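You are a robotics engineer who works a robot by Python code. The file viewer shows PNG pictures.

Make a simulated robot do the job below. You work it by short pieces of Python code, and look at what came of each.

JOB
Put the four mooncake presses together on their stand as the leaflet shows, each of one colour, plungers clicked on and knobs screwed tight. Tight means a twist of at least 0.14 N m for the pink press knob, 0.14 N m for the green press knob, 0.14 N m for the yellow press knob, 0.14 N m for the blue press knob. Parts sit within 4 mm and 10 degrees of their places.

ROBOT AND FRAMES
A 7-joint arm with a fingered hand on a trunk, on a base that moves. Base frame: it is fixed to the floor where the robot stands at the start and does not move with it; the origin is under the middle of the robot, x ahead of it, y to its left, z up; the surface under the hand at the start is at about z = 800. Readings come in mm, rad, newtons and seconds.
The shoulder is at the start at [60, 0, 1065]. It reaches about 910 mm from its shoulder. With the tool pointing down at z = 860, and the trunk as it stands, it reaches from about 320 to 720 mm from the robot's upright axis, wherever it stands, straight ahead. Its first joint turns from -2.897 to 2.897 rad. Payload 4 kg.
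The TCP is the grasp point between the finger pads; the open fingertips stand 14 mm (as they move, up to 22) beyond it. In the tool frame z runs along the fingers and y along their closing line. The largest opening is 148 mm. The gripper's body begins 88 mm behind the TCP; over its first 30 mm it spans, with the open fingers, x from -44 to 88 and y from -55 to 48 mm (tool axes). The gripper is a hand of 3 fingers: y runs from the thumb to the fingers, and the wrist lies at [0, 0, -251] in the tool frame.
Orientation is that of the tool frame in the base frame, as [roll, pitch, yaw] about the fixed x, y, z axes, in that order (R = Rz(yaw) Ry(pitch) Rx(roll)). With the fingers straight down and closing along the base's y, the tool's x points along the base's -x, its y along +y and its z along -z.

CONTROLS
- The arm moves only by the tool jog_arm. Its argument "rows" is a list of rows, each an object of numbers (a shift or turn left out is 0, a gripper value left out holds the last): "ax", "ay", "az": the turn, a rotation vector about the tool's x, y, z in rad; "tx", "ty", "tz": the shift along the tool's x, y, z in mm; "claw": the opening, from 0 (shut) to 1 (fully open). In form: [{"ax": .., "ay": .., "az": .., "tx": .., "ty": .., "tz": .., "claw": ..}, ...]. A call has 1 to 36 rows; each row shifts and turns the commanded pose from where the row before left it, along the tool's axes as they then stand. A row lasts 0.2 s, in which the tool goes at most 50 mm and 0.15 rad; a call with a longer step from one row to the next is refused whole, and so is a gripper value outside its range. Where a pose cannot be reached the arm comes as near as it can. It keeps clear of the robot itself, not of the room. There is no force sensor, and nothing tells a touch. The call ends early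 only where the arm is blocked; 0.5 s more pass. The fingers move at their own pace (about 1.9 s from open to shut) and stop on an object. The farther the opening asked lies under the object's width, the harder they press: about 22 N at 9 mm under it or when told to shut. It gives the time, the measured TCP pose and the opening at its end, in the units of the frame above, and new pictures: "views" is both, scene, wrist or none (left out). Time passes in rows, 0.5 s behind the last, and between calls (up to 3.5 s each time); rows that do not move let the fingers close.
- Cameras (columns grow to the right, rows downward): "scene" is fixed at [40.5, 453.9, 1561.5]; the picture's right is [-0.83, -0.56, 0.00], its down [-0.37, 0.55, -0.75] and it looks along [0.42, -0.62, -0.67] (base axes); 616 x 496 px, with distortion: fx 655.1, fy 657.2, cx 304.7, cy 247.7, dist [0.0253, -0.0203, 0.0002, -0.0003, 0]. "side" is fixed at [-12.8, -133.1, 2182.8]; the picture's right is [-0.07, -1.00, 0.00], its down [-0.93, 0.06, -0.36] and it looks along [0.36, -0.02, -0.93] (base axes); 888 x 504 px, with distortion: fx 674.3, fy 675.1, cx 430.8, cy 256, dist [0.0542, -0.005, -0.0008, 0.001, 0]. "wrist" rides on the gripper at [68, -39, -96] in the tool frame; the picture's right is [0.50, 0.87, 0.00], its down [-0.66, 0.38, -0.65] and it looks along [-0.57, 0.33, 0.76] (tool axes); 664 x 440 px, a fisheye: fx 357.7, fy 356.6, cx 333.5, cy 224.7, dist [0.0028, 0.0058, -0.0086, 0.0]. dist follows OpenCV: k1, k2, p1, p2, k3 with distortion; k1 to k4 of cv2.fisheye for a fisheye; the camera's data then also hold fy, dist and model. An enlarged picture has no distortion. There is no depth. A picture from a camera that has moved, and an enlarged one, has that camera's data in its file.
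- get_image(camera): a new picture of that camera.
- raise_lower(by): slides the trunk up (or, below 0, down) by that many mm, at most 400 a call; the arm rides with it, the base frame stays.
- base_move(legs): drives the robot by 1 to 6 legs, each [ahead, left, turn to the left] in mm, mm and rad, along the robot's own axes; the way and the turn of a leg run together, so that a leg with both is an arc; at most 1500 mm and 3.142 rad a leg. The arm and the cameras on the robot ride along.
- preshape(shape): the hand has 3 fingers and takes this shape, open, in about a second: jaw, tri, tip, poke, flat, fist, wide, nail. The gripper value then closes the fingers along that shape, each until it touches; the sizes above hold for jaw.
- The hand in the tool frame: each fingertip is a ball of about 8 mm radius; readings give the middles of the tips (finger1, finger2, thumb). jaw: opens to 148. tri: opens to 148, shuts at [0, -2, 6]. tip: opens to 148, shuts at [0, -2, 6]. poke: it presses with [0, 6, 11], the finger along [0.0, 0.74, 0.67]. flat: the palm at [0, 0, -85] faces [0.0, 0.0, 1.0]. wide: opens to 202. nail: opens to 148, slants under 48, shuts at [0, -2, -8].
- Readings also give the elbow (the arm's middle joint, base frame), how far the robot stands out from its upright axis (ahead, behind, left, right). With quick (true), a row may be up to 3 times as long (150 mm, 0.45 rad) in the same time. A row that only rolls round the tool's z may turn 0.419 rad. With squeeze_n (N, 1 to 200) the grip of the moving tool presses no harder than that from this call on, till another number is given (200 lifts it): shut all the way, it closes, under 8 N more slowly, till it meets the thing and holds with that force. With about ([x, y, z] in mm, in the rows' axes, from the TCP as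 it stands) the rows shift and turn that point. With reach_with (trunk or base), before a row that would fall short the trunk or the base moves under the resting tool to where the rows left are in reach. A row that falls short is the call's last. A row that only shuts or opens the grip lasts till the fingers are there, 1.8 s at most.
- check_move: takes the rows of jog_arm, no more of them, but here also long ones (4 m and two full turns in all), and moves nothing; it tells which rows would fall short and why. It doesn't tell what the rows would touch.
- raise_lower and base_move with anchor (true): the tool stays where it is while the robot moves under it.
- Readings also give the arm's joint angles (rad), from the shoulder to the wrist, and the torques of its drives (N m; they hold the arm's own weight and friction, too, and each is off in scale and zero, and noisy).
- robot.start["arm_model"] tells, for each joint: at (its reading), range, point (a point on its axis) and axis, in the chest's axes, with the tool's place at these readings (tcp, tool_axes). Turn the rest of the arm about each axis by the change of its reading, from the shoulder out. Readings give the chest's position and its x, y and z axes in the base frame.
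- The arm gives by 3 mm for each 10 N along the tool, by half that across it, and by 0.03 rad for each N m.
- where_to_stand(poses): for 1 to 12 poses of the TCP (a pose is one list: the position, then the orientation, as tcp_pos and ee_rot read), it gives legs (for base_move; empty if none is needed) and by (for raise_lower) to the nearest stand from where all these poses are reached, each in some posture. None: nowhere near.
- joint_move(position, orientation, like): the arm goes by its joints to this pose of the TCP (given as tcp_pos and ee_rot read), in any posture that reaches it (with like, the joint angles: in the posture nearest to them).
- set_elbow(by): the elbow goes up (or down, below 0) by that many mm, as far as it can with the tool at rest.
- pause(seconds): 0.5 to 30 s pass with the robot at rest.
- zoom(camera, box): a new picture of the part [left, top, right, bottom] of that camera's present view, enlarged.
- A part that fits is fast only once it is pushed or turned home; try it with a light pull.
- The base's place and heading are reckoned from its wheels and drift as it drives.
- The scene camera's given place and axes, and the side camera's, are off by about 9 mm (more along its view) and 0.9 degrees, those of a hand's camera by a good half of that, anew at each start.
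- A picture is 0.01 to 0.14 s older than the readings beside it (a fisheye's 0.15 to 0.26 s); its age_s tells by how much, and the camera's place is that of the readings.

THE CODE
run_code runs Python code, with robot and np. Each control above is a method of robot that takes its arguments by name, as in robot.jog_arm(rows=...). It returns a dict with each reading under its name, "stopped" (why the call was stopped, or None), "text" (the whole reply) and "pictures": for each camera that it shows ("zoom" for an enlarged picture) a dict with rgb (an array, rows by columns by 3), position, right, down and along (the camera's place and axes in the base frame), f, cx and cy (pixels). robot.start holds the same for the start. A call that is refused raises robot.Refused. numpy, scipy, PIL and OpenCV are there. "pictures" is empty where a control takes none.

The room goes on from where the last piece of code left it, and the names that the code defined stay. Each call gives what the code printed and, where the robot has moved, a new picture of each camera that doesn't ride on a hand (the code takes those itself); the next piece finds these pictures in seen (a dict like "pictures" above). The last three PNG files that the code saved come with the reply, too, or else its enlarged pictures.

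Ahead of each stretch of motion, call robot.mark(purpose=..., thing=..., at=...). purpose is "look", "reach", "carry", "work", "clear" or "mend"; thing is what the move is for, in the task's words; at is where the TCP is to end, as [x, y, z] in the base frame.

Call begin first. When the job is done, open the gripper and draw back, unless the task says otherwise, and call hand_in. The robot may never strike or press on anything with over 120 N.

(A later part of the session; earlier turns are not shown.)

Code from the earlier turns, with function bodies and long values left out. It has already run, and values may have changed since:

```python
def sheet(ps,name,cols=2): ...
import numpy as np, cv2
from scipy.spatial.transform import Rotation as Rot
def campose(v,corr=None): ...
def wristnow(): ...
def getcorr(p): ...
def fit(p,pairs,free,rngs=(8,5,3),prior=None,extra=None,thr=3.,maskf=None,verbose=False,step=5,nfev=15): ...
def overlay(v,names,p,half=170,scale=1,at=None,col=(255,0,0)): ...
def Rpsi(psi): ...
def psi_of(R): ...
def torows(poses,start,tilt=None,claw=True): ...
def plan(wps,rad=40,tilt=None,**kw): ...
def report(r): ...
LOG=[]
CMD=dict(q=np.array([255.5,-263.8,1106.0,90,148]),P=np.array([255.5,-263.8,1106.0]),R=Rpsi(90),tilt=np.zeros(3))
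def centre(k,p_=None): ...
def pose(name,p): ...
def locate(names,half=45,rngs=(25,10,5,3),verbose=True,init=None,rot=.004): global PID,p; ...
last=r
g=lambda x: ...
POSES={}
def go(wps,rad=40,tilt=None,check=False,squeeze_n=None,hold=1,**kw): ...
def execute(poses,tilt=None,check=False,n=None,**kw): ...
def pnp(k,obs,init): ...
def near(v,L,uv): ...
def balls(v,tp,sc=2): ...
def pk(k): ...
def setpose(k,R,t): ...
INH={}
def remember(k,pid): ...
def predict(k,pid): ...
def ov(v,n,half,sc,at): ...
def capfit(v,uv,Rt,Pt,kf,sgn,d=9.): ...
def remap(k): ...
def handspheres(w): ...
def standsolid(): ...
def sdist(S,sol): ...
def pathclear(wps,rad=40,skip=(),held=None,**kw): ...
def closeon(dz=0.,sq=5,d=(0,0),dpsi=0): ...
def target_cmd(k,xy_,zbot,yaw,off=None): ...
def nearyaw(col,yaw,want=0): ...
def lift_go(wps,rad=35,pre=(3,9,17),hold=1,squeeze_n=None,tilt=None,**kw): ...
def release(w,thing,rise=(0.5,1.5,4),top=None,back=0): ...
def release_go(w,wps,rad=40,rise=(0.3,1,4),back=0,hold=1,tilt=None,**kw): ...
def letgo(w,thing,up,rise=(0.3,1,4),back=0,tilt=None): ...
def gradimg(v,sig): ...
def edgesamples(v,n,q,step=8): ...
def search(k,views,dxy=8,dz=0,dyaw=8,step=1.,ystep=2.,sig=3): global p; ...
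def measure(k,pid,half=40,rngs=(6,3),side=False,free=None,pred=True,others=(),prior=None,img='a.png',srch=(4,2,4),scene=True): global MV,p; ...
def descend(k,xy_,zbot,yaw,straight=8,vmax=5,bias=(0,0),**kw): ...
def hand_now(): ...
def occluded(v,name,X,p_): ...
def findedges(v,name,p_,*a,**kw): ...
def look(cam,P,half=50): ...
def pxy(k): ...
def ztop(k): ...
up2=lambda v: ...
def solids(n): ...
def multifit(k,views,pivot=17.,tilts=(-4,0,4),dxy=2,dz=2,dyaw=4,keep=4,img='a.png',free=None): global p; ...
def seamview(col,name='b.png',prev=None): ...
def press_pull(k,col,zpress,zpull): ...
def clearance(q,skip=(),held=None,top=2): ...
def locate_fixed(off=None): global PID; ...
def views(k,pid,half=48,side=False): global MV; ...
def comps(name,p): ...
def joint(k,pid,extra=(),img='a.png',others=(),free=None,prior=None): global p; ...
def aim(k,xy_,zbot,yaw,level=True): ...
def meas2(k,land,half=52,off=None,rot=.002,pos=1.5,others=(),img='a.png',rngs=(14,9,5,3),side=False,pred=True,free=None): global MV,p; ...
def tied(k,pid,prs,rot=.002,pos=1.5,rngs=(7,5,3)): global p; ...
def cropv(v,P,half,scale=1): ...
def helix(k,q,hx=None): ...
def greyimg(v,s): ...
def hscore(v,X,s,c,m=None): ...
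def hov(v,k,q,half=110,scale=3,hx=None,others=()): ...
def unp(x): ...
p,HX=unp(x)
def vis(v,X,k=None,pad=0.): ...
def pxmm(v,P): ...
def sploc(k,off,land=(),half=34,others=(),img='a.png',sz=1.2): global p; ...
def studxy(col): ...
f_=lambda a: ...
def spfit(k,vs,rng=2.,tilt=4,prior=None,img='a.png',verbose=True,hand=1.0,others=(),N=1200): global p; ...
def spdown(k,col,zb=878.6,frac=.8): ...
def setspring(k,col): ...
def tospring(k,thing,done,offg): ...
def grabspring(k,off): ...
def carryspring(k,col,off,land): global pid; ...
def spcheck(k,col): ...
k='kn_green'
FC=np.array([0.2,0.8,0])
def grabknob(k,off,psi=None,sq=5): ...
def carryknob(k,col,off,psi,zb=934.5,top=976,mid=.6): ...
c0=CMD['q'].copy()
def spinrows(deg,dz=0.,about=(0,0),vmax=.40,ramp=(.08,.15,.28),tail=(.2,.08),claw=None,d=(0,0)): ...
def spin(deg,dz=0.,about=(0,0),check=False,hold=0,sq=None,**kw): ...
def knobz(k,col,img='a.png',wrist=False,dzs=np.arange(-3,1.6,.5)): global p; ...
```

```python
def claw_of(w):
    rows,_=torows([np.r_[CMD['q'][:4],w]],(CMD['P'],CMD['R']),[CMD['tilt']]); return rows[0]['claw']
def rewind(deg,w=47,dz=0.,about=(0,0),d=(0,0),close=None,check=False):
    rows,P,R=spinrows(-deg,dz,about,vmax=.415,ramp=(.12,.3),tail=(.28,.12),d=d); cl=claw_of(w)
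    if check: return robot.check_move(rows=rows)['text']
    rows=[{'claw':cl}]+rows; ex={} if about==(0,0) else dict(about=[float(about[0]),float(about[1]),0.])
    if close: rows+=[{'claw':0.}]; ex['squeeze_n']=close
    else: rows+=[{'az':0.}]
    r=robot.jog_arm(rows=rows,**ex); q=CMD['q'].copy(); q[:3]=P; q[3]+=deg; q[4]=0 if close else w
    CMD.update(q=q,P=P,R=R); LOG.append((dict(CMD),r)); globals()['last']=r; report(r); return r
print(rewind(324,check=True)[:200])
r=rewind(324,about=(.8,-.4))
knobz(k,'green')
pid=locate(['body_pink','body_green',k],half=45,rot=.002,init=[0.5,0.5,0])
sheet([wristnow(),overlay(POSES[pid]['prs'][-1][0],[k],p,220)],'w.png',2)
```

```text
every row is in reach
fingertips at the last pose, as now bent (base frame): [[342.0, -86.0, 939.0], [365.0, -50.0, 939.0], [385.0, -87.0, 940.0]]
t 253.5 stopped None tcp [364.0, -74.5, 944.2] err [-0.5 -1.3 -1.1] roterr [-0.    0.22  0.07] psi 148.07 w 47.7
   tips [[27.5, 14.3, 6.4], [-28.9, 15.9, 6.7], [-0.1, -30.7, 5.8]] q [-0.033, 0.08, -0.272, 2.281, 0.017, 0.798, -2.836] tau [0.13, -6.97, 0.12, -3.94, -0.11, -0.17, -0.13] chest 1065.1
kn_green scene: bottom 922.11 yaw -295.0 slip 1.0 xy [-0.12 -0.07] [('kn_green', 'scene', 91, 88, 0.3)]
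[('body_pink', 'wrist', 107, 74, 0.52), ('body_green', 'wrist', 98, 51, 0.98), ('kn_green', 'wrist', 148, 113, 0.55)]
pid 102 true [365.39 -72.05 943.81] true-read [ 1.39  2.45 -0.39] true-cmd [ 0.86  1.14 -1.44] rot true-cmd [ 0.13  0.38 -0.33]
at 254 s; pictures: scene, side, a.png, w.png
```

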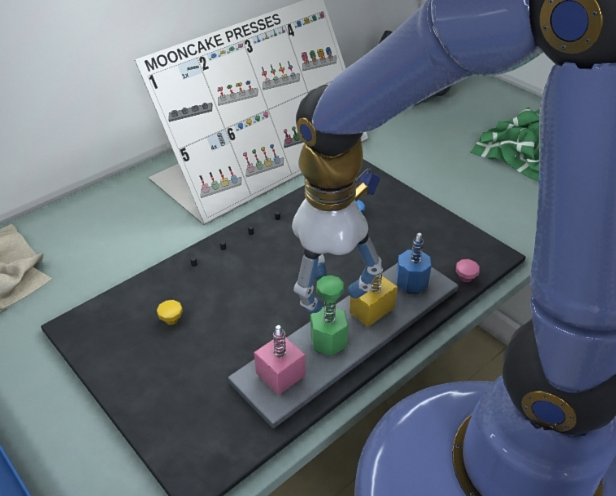

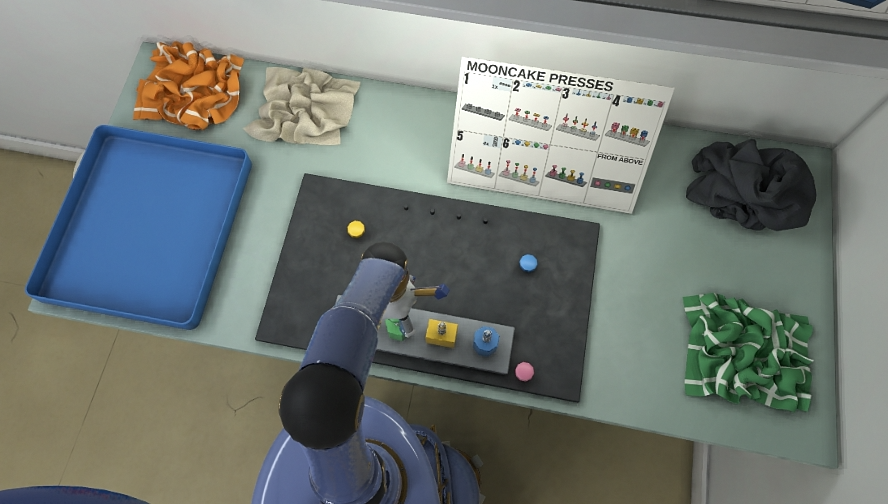

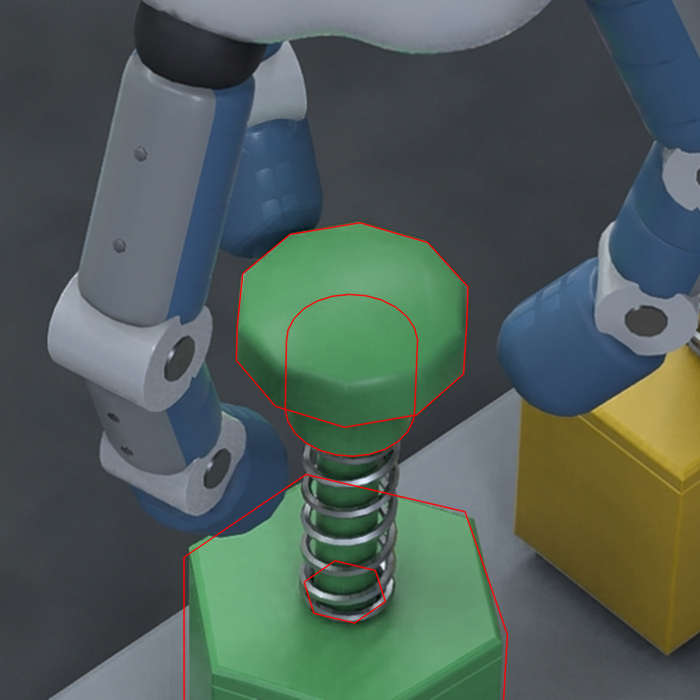

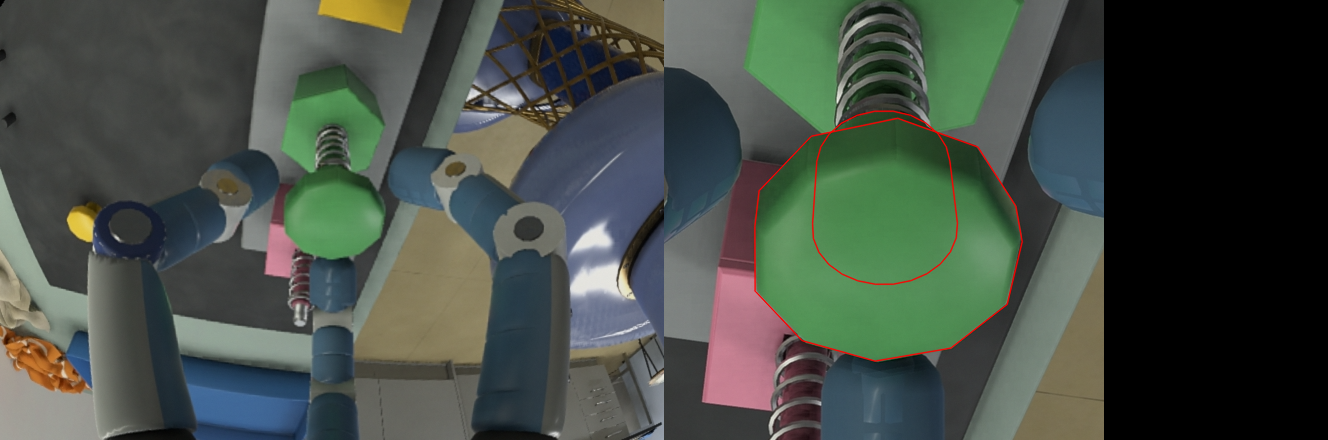

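```python
r=closeon(0,5)
r=spin(324,-1.5,about=(.6,0.),vmax=.4,hold=1)
p[k+'.yaw']-=324; p[k+'.dz']-=1.5; knobz(k,'green')
pid=locate_fixed(np.array([0.3,0.5,0.]))
vw=look('wrist',centre(k),40); vw['pid']=pid
q=fit(p,[(vw,k)],[k+'.x',k+'.y',k+'.dz',k+'.yaw'],rngs=(20,10,5,3),verbose=True); print([round(float(q[x]),2) for x in pk(k)])
sheet([wristnow(),overlay(vw,[k],q,220)],'w.png',2)
```

```text
t 254.6 stopped None tcp [364.0, -74.4, 944.4] err [-0.5 -1.2 -0.9] roterr [-0.02  0.3  -0.16] psi 147.84 w 33.9
   tips [[22.0, 13.1, 5.7], [-21.0, 11.4, 6.7], [-0.2, -24.6, 5.7]] q [-0.033, 0.079, -0.272, 2.281, 0.016, 0.796, -2.833] tau [0.6, -6.32, -0.21, -3.95, -0.04, -0.17, -0.05] chest 1065.1
t 258.7 stopped None tcp [363.6, -74.2, 943.7] err [-0.6 -1.1 -0.1] roterr [ 0.26  0.03 -0.06] psi -176.06 w 34.0
   tips [[22.2, 12.1, 6.5], [-21.0, 11.4, 6.7], [-0.2, -24.6, 5.7]] q [-0.456, 0.096, -0.717, 2.285, 0.08, 0.796, 2.756] tau [0.29, -6.01, -0.56, -3.97, 0.01, -0.17, -0.01] chest 1064.3
kn_green scene: bottom 920.96 yaw -616.5 slip 2.4 xy [0.25 0.15] [('kn_green', 'scene', 37, 36, 0.26)]
[('kn_green', 'wrist', 149, 126, 0.39)]
[364.73, -74.53, 108.03, 0.0, 0.0, -617.1]
at 259 s; pictures: scene, side, a.png, w.png
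```

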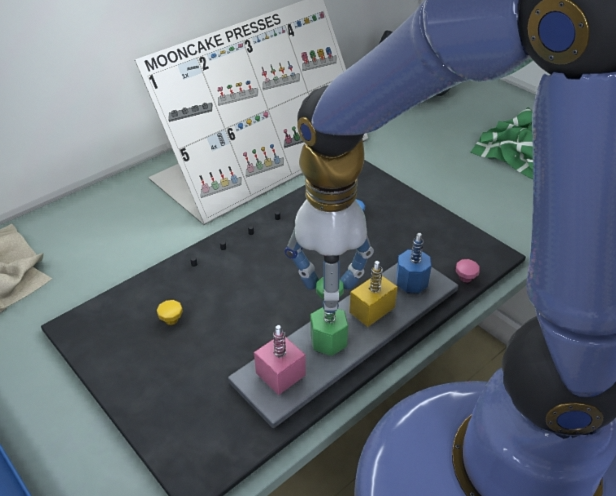

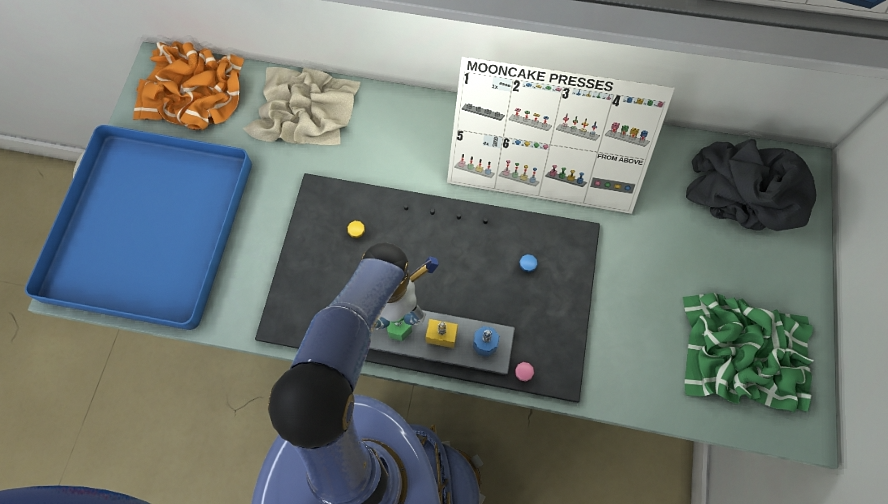

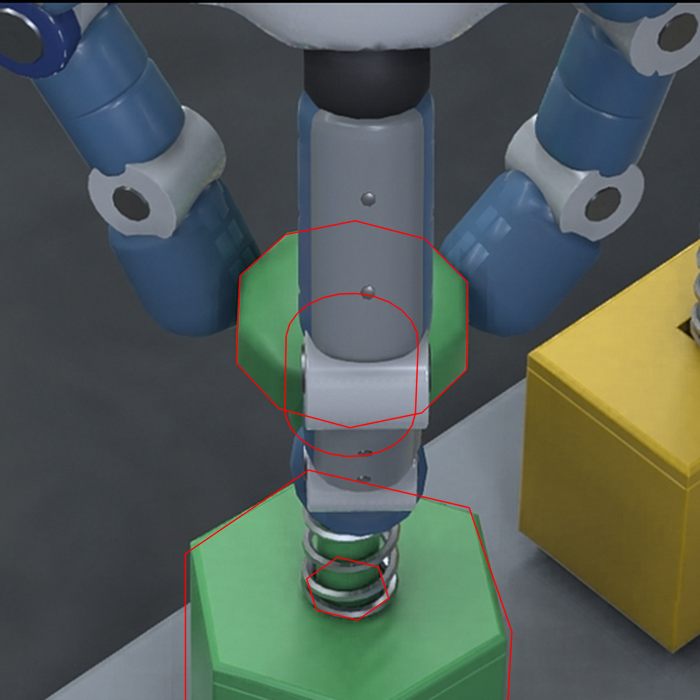

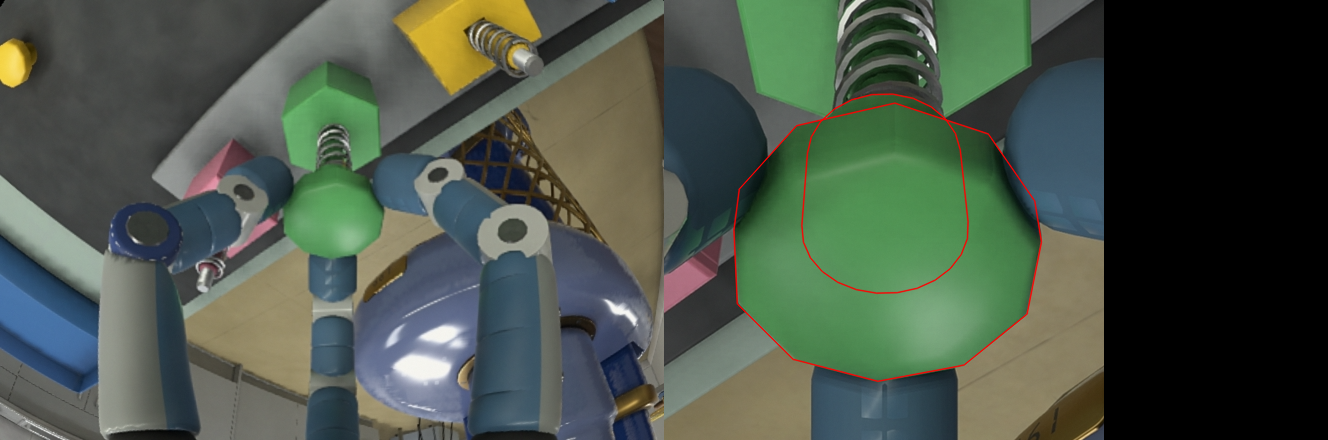

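```python
def inhand(k,off=(0.3,0.5,0.),img='w.png'):
    """turn of the knob against the hand, from the wrist camera"""
    pid=locate_fixed(np.array(off)); vw=look('wrist',centre(k),40); vw['pid']=pid; best=None
    for dy in (0,9,18,27):
        q=dict(p); q[k+'.yaw']+=dy
        q=fit(q,[(vw,k)],[k+'.x',k+'.y',k+'.dz',k+'.yaw'],rngs=(25,12,5,3)); n=q['_info'][0][3]-30*(q['_info'][0][4] or 3)
        if best is None or n>best[0]: best=(n,q)
    q=best[1]; Rt,Pt=POSES[pid]['true']; t=Rt.T@(pose(k,q)[1]-Pt); rel=(q[k+'.yaw']-psi_of(Rt)+18)%36-18
    print('wrist: knob in hand',t.round(2),'yaw against hand',round(rel,1),q['_info'])
    if img: sheet([wristnow(),overlay(vw,[k],q,220)],img,2)
    return t,rel
inhand(k,img=None)
r=rewind(324,about=(.4,0.),close=5)
inhand(k,img=None); knobz(k,'green',img=None)
r=spin(324,-1.1,about=(.4,0.),vmax=.4,hold=1)
p[k+'.yaw']-=324; p[k+'.dz']-=1.1; knobz(k,'green'); inhand(k)
```

```text
wrist: knob in hand [ 1.87 -0.35 21.97] yaw against hand -9.0 [('kn_green', 'wrist', 150, 128, 0.38)]
t 264.4 stopped None tcp [363.7, -73.3, 942.7] err [-0.7 -0.1 -1.1] roterr [ 0.05 -0.02  0.02] psi 148.02 w 33.2
   tips [[21.5, 12.4, 5.6], [-21.0, 11.4, 6.7], [-0.2, -24.6, 5.7]] q [-0.005, 0.077, -0.243, 2.285, 0.016, 0.791, -2.833] tau [0.61, -6.23, -0.11, -4.1, -0.02, -0.22, -0.05] chest 1064.2
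wrist: knob in hand [ 2.15 -0.17 21.55] yaw against hand -8.7 [('kn_green', 'wrist', 155, 138, 0.53)]
kn_green scene: bottom 921.02 yaw -616.8 slip -0.2 xy [0.02 0.01] [('kn_green', 'scene', 74, 68, 0.42)]
t 268.6 stopped None tcp [364.6, -72.8, 941.8] err [ 0.4  0.3 -0.9] roterr [ 0.19  0.2  -0.06] psi -176.06 w 35.6
   tips [[21.5, 12.4, 5.6], [-21.0, 11.4, 6.7], [-0.5, -25.3, 4.6]] q [-0.284, 0.087, -0.536, 2.286, 0.054, 0.791, 2.786] tau [0.7, -6.16, -0.32, -4.48, 0.01, -0.05, -0.1] chest 1064.2
kn_green scene: bottom 919.92 yaw -938.6 slip 2.1 xy [0.42 0.26] [('kn_green', 'scene', 37, 37, 0.19)]
wrist: knob in hand [ 1.79 -0.56 21.29] yaw against hand -7.9 [('kn_green', 'wrist', 151, 125, 0.43)]
at 269 s; pictures: scene, side, a.png, w.png
```

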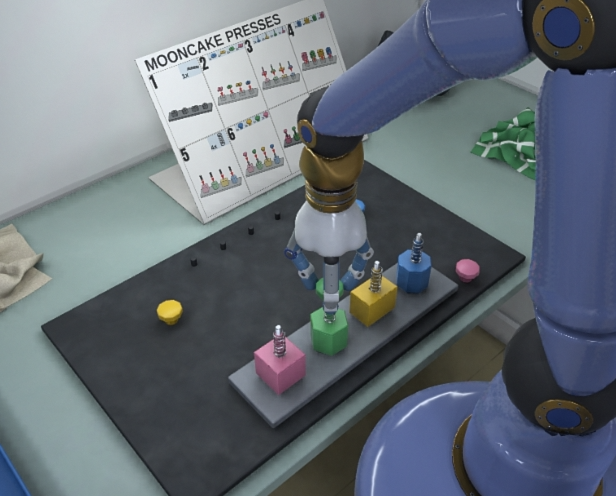

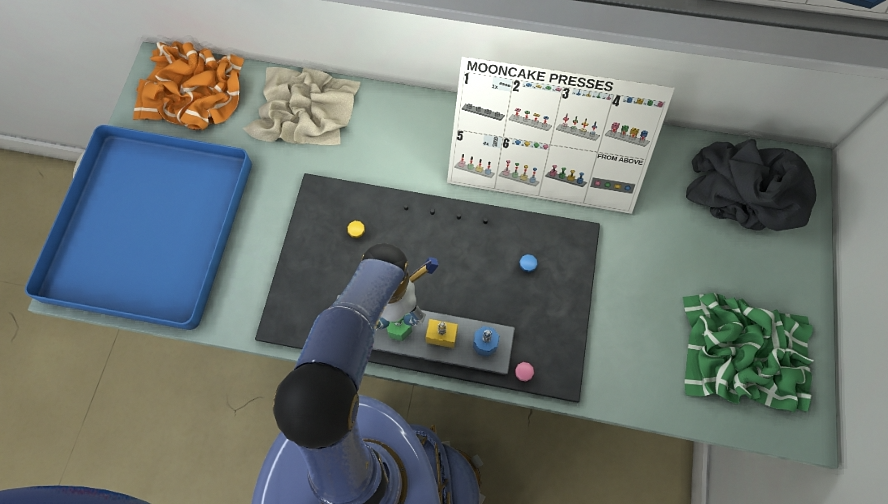

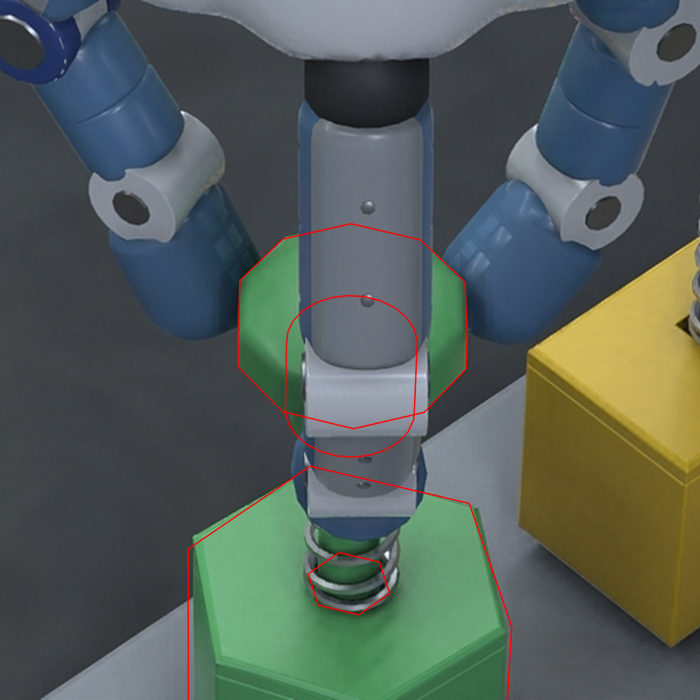

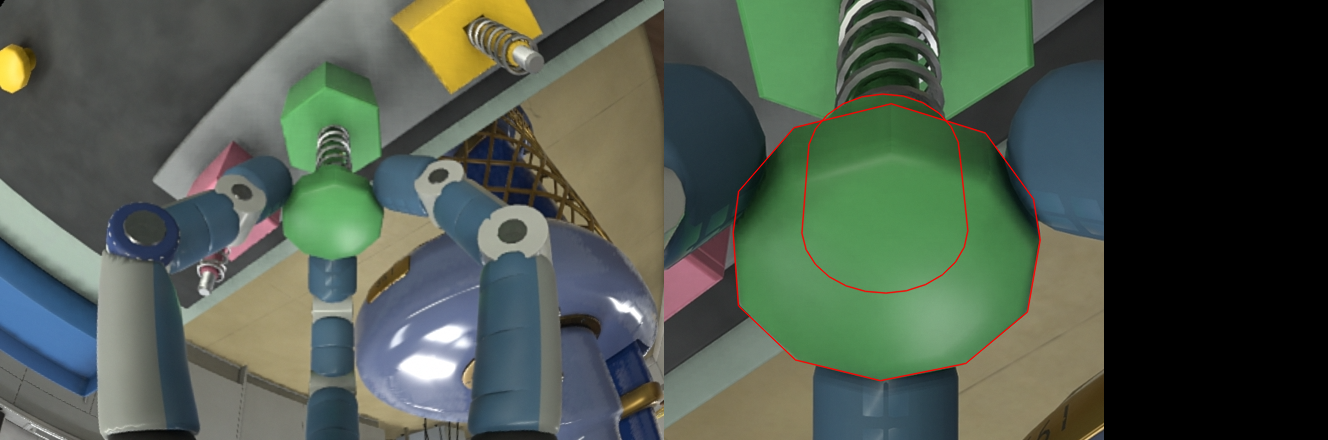

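```python
r=rewind(324,dz=.9,about=(.4,0.),close=5)
knobz(k,'green',img=None); inhand(k,img=None)
r=spin(210,-.8,about=(.4,0.),vmax=.35,hold=1)
p[k+'.yaw']-=210; p[k+'.dz']-=.7; knobz(k,'green'); inhand(k)
```

```text
t 274.3 stopped None tcp [365.0, -73.5, 941.5] err [ 0.6 -0.3 -2.1] roterr [ 0.04  0.06 -0.16] psi 147.84 w 34.9
   tips [[20.8, 12.3, 5.7], [-21.0, 11.4, 6.7], [-0.2, -25.7, 6.2]] q [0.096, 0.075, -0.14, 2.285, 0.005, 0.791, -2.817] tau [0.74, -6.42, -0.2, -4.06, -0.02, -0.22, -0.11] chest 1064.2
kn_green scene: bottom 919.99 yaw -938.8 slip -0.2 xy [0.43 0.26] [('kn_green', 'scene', 72, 67, 0.33)]
wrist: knob in hand [ 1.51 -0.25 22.76] yaw against hand -7.2 [('kn_green', 'wrist', 146, 131, 0.45)]
t 277.5 stopped None tcp [365.2, -73.5, 941.2] err [ 1.3  0.2 -1.6] roterr [ 0.32 -0.01 -0.1 ] psi -62.1 w 34.3
   tips [[20.8, 12.3, 5.7], [-21.0, 11.4, 6.7], [-0.2, -25.7, 6.2]] q [-0.232, 0.087, -0.485, 2.285, 0.052, 0.791, 0.796] tau [0.63, -6.26, 0.16, -3.74, 0.16, -0.02, -0.1] chest 1064.3
kn_green scene: bottom 917.58 yaw -1149.0 slip -0.1 xy [0.67 0.41] [('kn_green', 'scene', 30, 24, 0.39)]
wrist: knob in hand [ 1.58 -0.86 22.12] yaw against hand -6.2 [('kn_green', 'wrist', 138, 72, 0.96)]
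at 278 s; pictures: scene, side, a.png, w.png
```

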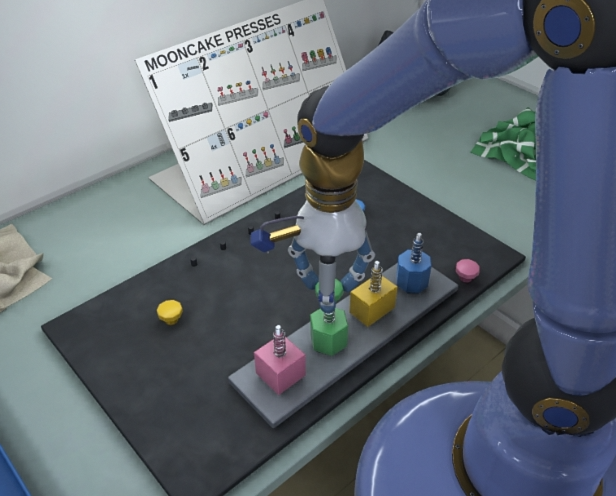

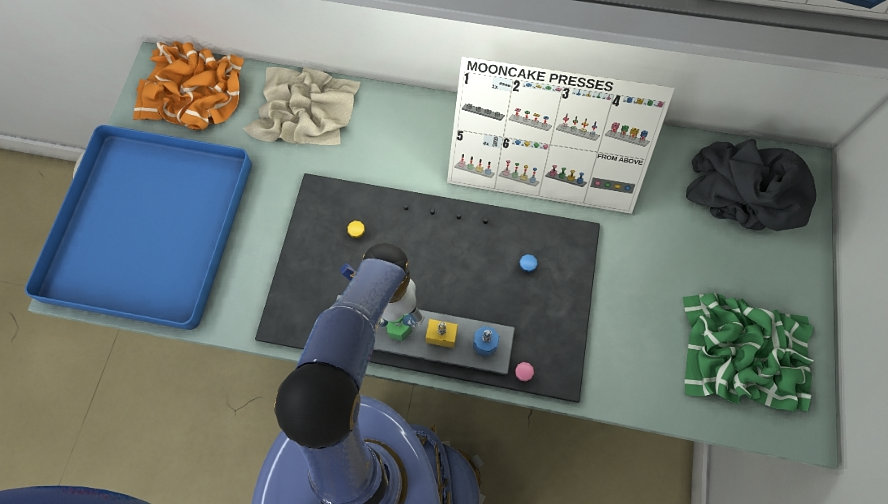

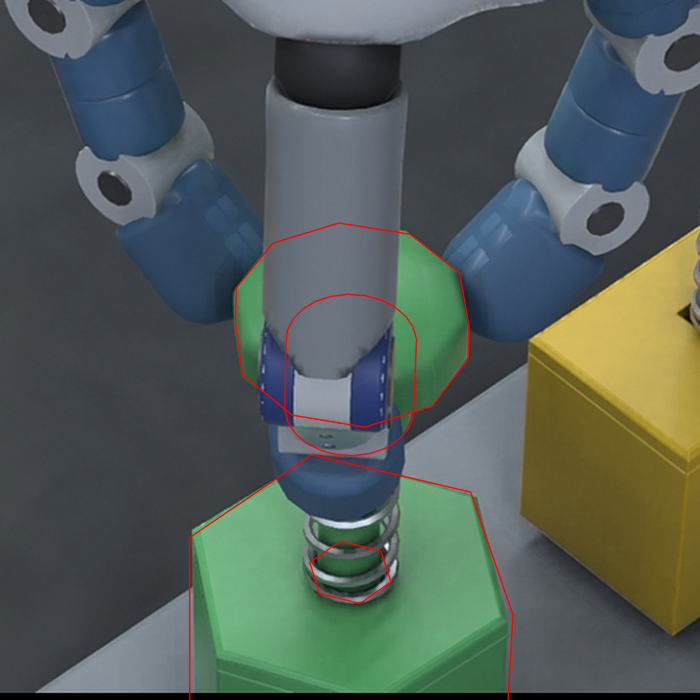

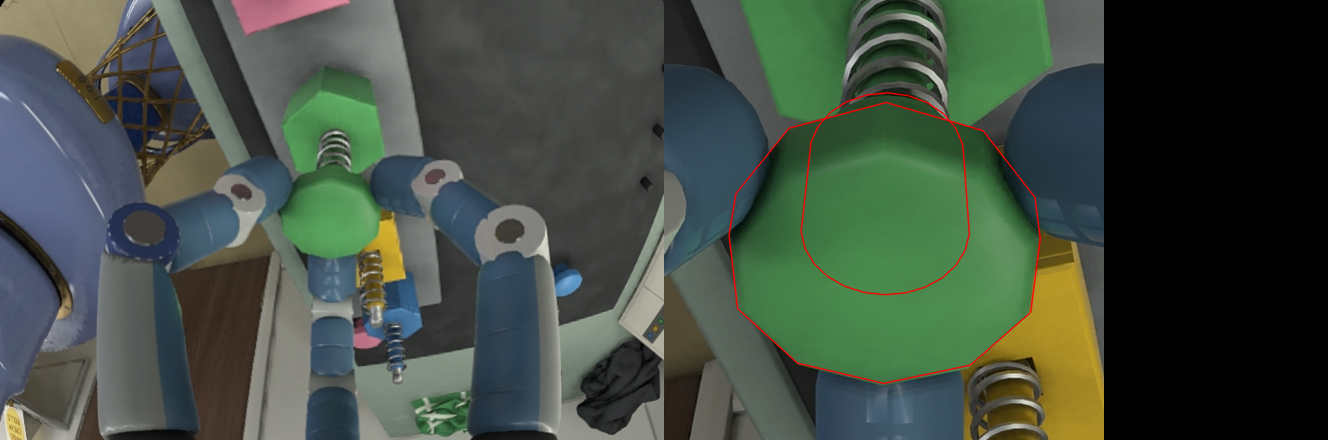

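```python
def tau7(): return last['joint torques'][6] if 'joint torques' in last else last['joint_torques'][6]
print([k_ for k_ in last.keys()]); print(tau7())
for i in range(3):
    r=spin(38,-.13,about=(.4,0.),vmax=.15,ramp=(.1,),tail=(.08,)); p[k+'.yaw']-=38
    t_,rel=inhand(k)
    if tau7()>0.02: break
```

```text
['stopped', 'text', 't', 'tcp_pos', 'ee_rot', 'grip_width', 'shape', 'fingertips', 'joint angles', 'joint torques', 'elbow', "joints allow a turn about the tool's z of", 'trunk travel left (down, up)', 'robot x, y, heading', 'stands out', 'chest position', 'chest axes', 'pictures']
-0.1
t 279.2 stopped None tcp [365.0, -73.9, 941.3] err [ 1.2 -0.5 -1.3] roterr [-0.05  0.02  0.09] psi -99.91 w 33.0
   tips [[20.8, 12.3, 5.7], [-21.0, 11.4, 6.7], [-0.2, -25.7, 6.2]] q [-0.271, 0.087, -0.522, 2.285, 0.051, 0.789, 1.457] tau [0.34, -6.1, -0.08, -3.7, 0.13, -0.04, -0.09] chest 1064.3
wrist: knob in hand [ 1.63 -0.76 22.07] yaw against hand -5.9 [('kn_green', 'wrist', 150, 102, 0.7)]
t 280.9 stopped None tcp [364.9, -73.4, 941.2] err [ 1.  -0.2 -1.3] roterr [ 0.31 -0.12  0.1 ] psi -137.9 w 33.7
   tips [[23.1, 8.9, 5.6], [-20.2, 14.4, 6.1], [0.5, -23.9, 4.4]] q [-0.309, 0.087, -0.562, 2.288, 0.061, 0.789, 2.112] tau [0.27, -6.06, -0.18, -3.23, 0.31, 0.21, 0.14] chest 1064.3
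wrist: knob in hand [ 1.04  0.59 22.88] yaw against hand 10.9 [('kn_green', 'wrist', 141, 120, 0.44)]
at 281 s; pictures: scene, side, w.png
```

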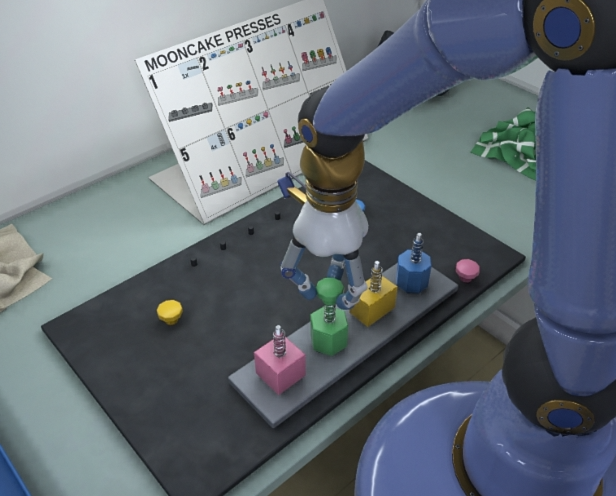

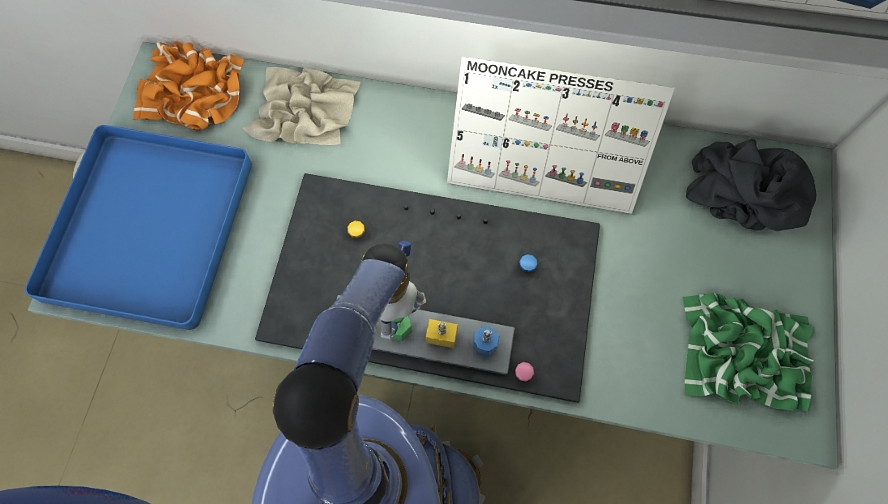

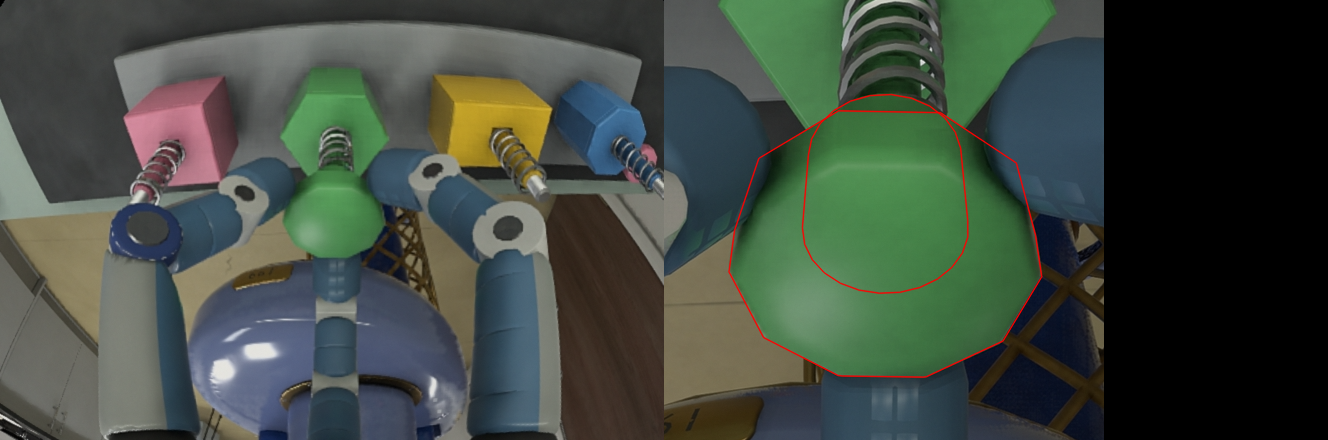

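```python
knobz(k,'green',img=None)
r=spin(12,0,about=(.4,0.),vmax=.06,ramp=(.03,),tail=(.03,),sq=7)
t_,rel=inhand(k); p[k+'.yaw']+=0; knobz(k,'green')
vs=[look('side',centre('body_'+c_),60) for c_ in ('pink','blue')]+[look('scene',centre('body_'+c_),60) for c_ in ('pink','blue')]
sheet([overlay(v,['body_'+c_],p,200) for v,c_ in zip(vs,('pink','blue')*2)],'b.png',4)
```

```text
kn_green scene: bottom 918.18 yaw -1242.6 slip -17.7 xy [0.15 0.09] [('kn_green', 'scene', 68, 53, 0.56)]
t 282.2 stopped None tcp [365.0, -73.4, 941.5] err [ 1.  -0.2 -1. ] roterr [0.09 0.17 0.58] psi -149.42 w 33.1
   tips [[22.0, 11.7, 5.5], [-19.9, 12.0, 5.8], [0.5, -23.9, 4.4]] q [-0.321, 0.089, -0.574, 2.285, 0.059, 0.792, 2.314] tau [0.25, -5.54, -0.15, -3.67, 0.47, 0.05, 0.32] chest 1064.2
wrist: knob in hand [ 1.55  0.28 23.  ] yaw against hand -14.5 [('kn_green', 'wrist', 146, 124, 0.36)]
kn_green scene: bottom 918.43 yaw -1242.5 slip 0.1 xy [0.15 0.09] [('kn_green', 'scene', 49, 44, 0.54)]
at 282 s; pictures: scene, side, w.png, a.png, b.png
```

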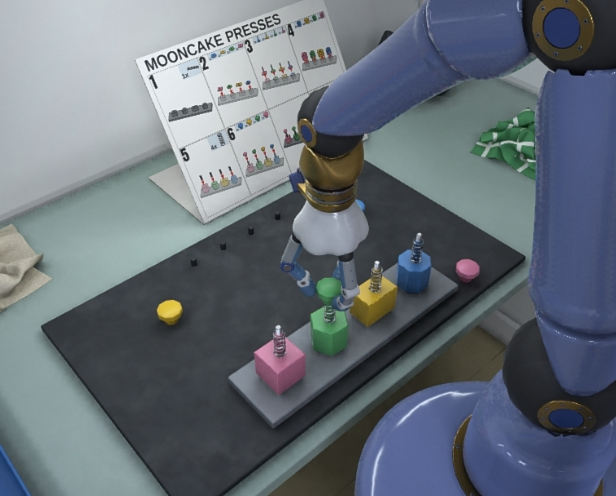

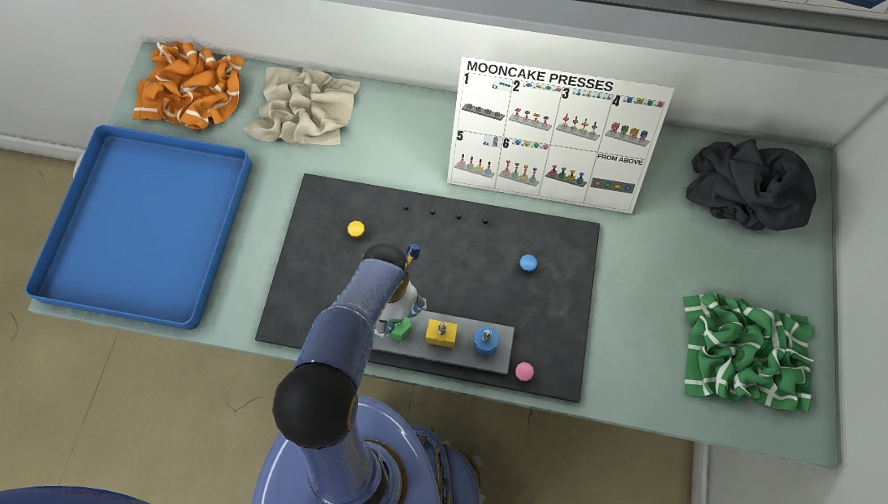

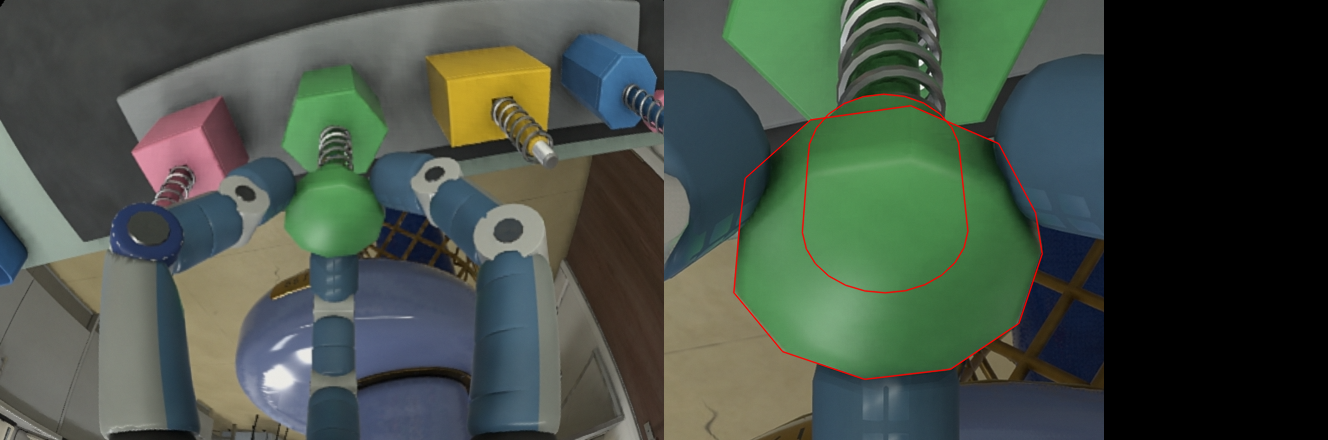

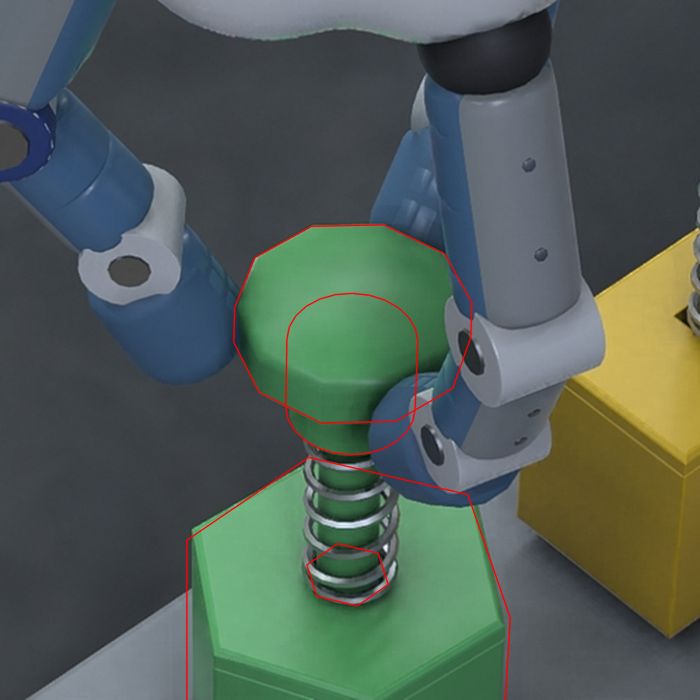

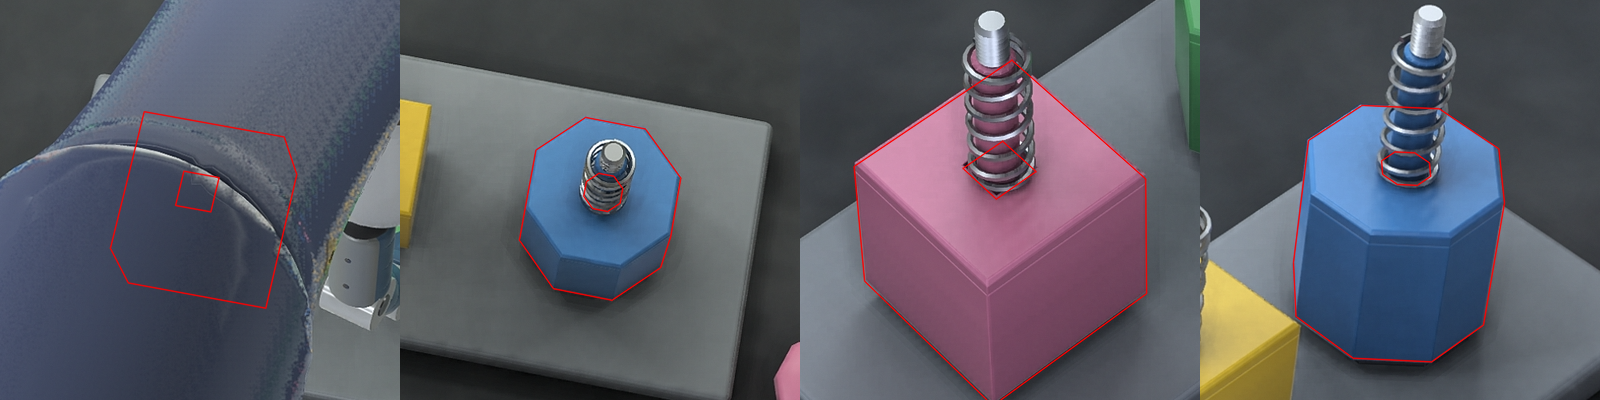

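```python
def toknob(k,thing,done,psi,offg,z=868,top=972,via=None):
    gx,gy=pxy(k); c0=CMD['q'].copy(); offg=np.array(offg); g=np.array([gx,gy])-(Rpsi(psi)@FC)[:2]-offg[:2]
    letgo(48,done,956)
    dps=psi-c0[3]
    wp=[(c0[0],c0[1],top,c0[3]+dps*.08)]+([(*via,c0[3]+dps*.5)] if via is not None else [])+[(g[0],g[1],925 if via is None else via[2],c0[3]+dps*.85,50),(g[0],g[1],z,psi)]
    print(pathclear(wp,22))
    robot.mark(purpose='reach',thing=thing,at=[gx,gy,837])
    return go(wp,rad=22,v0=18,tilt=(0,0,0))
p['body_green.yaw']=43.5
k='kn_yellow'; OFF=np.array([1.,1.5,-1.])
c0=CMD['q'].copy(); g=pxy(k)
print(len(plan([(c0[0],c0[1],972,c0[3]+11),(g[0],g[1],925,c0[3]+115,50),(g[0],g[1],868,-13.2)],22,v0=18)))
r=toknob(k,'yellow press knob','green press knob',-13.2,[1.2,1.8,-1])
pid=locate([k],half=34,rot=.0015,init=[1.0,1.5,-0.5])
knobz('kn_green','green')
sheet([wristnow(),overlay(POSES[pid]['prs'][0][0],[k],p,220)],'w.png',2)
```

```text
20
t 284.3 stopped None tcp [364.1, -74.7, 954.9] err [ 0.1 -1.5 -1.1] roterr [ 0.13 -0.01  0.13] psi -149.87 w 48.6
   tips [[28.7, 16.4, 6.4], [-28.4, 16.1, 5.5], [-0.1, -30.7, 6.5]] q [-0.328, 0.056, -0.574, 2.271, 0.031, 0.833, 2.349] tau [0.91, -6.15, -0.55, -4.1, -0.1, -0.08, -0.01] chest 1064.2
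[(4.1, 'kn_green', [410.0, -55.0, 962.0]), (18.6, 'kn_yellow', [593.0, 12.0, 867.0]), (21.1, 'plg_green', [405.0, -57.0, 963.0]), (32.6, 'sp2', [365.0, -72.0, 955.0])]
t 288.7 stopped None tcp [591.2, 9.5, 865.7] err [-0.9 -0.7 -2.3] roterr [0.05 0.2  0.15] psi -13.05 w 50.1
   tips [[28.7, 16.5, 6.4], [-28.4, 16.1, 5.5], [0.4, -32.4, 5.8]] q [-0.047, 0.747, -0.04, 1.485, 0.037, 0.913, 0.223] tau [0.88, -14.96, -0.41, -4.32, 0.03, -0.19, -0.07] chest 1064.3
[('kn_yellow', 'wrist', 203, 197, 0.23)]
pid 112 true [592.27  11.78 866.53] true-read [1.07 2.28 0.83] true-cmd [ 0.16  1.61 -1.47] rot true-cmd [0.17 0.23 0.01]
kn_green scene: bottom 918.87 yaw -1242.3 slip 0.2 xy [-0.16 -0.1 ] [('kn_green', 'scene', 91, 91, 0.26)]
at 289 s; pictures: scene, side, a.png, w.png
```

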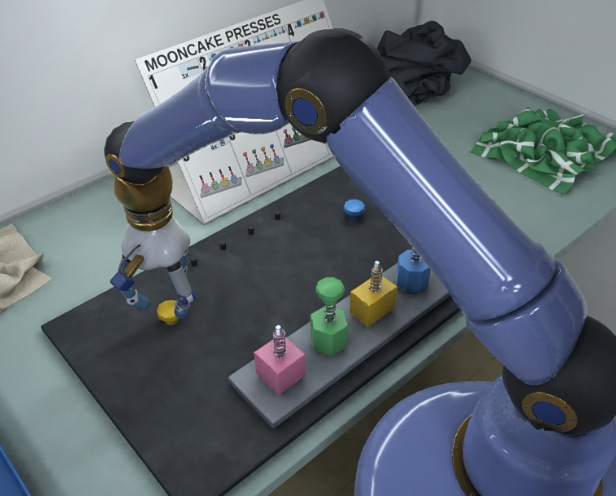

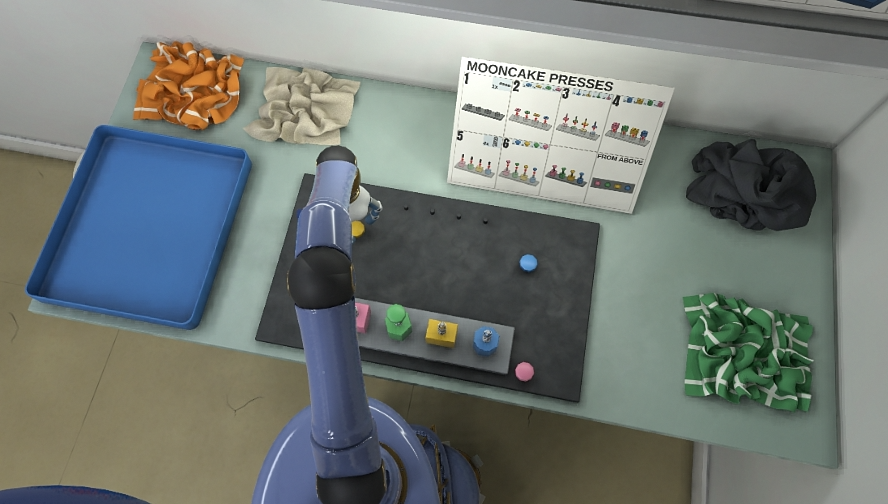

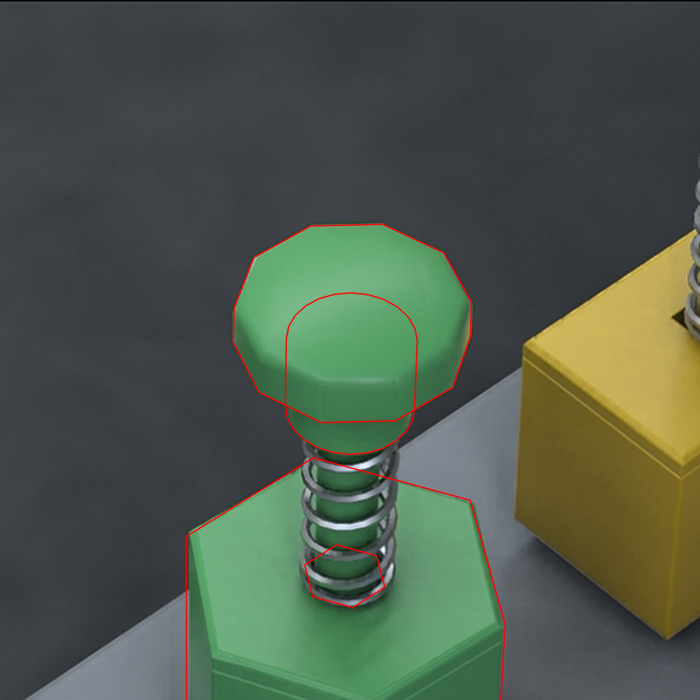

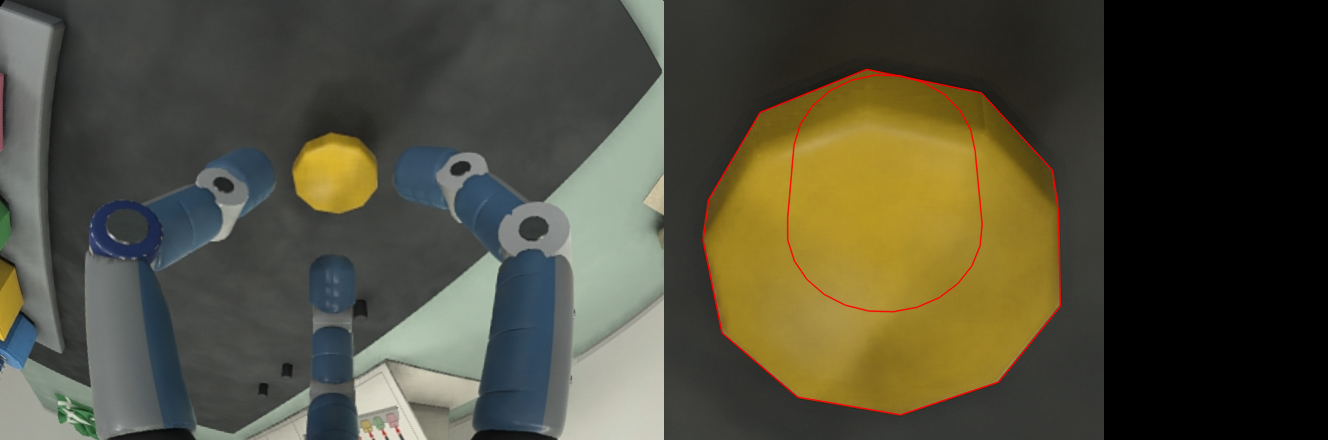

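```python
FC=np.array([0.2,0.5,0])
grabknob(k,[0.4,1.7,-1.5])
for s in ('.dz','.rx','.ry'): p[k+s]=0.
pid=meas2(k,[],half=34,off=[.5,1.7,-1.4],pred=False,rngs=(8,5,3),side=True)
```

```text
t 289.8 stopped None tcp [593.4, 10.2, 838.3] err [ 0.2 -0.  -0.2] roterr [0.1  0.19 0.15] psi -13.05 w 50.1
   tips [[28.7, 16.5, 6.4], [-28.4, 16.1, 5.5], [0.4, -32.4, 5.8]] q [-0.045, 0.798, -0.04, 1.491, 0.038, 0.859, 0.222] tau [0.61, -15.12, -0.41, -4.12, -0.03, -0.17, -0.05] chest 1064.3
t 291.2 stopped None tcp [593.4, 10.2, 838.5] err [ 0.2 -0.   0. ] roterr [0.1  0.19 0.15] psi -13.05 w 33.9
   tips [[22.2, 13.6, 6.1], [-19.6, 10.7, 5.7], [0.0, -25.0, 6.4]] q [-0.045, 0.796, -0.04, 1.491, 0.038, 0.857, 0.222] tau [0.63, -14.51, -0.37, -4.23, 0.02, -0.09, -0.07] chest 1064.2
[('kn_yellow', 'wrist', 138, 83, 0.7), ('kn_yellow', 'scene', 33, 22, 0.56), ('kn_yellow', 'side', 14, 12, 0.44)]
true [590.75  14.28 841.59] true-cmd [-2.45  4.08  3.09] [0.03 0.21 0.03]
kn_yellow [591.22, 15.61, 2.86, 7.28, 3.88, 23.64] bottom 816.61
in hand [ 1.41  0.25 24.98]
at 291 s; pictures: scene, side, a.png
```

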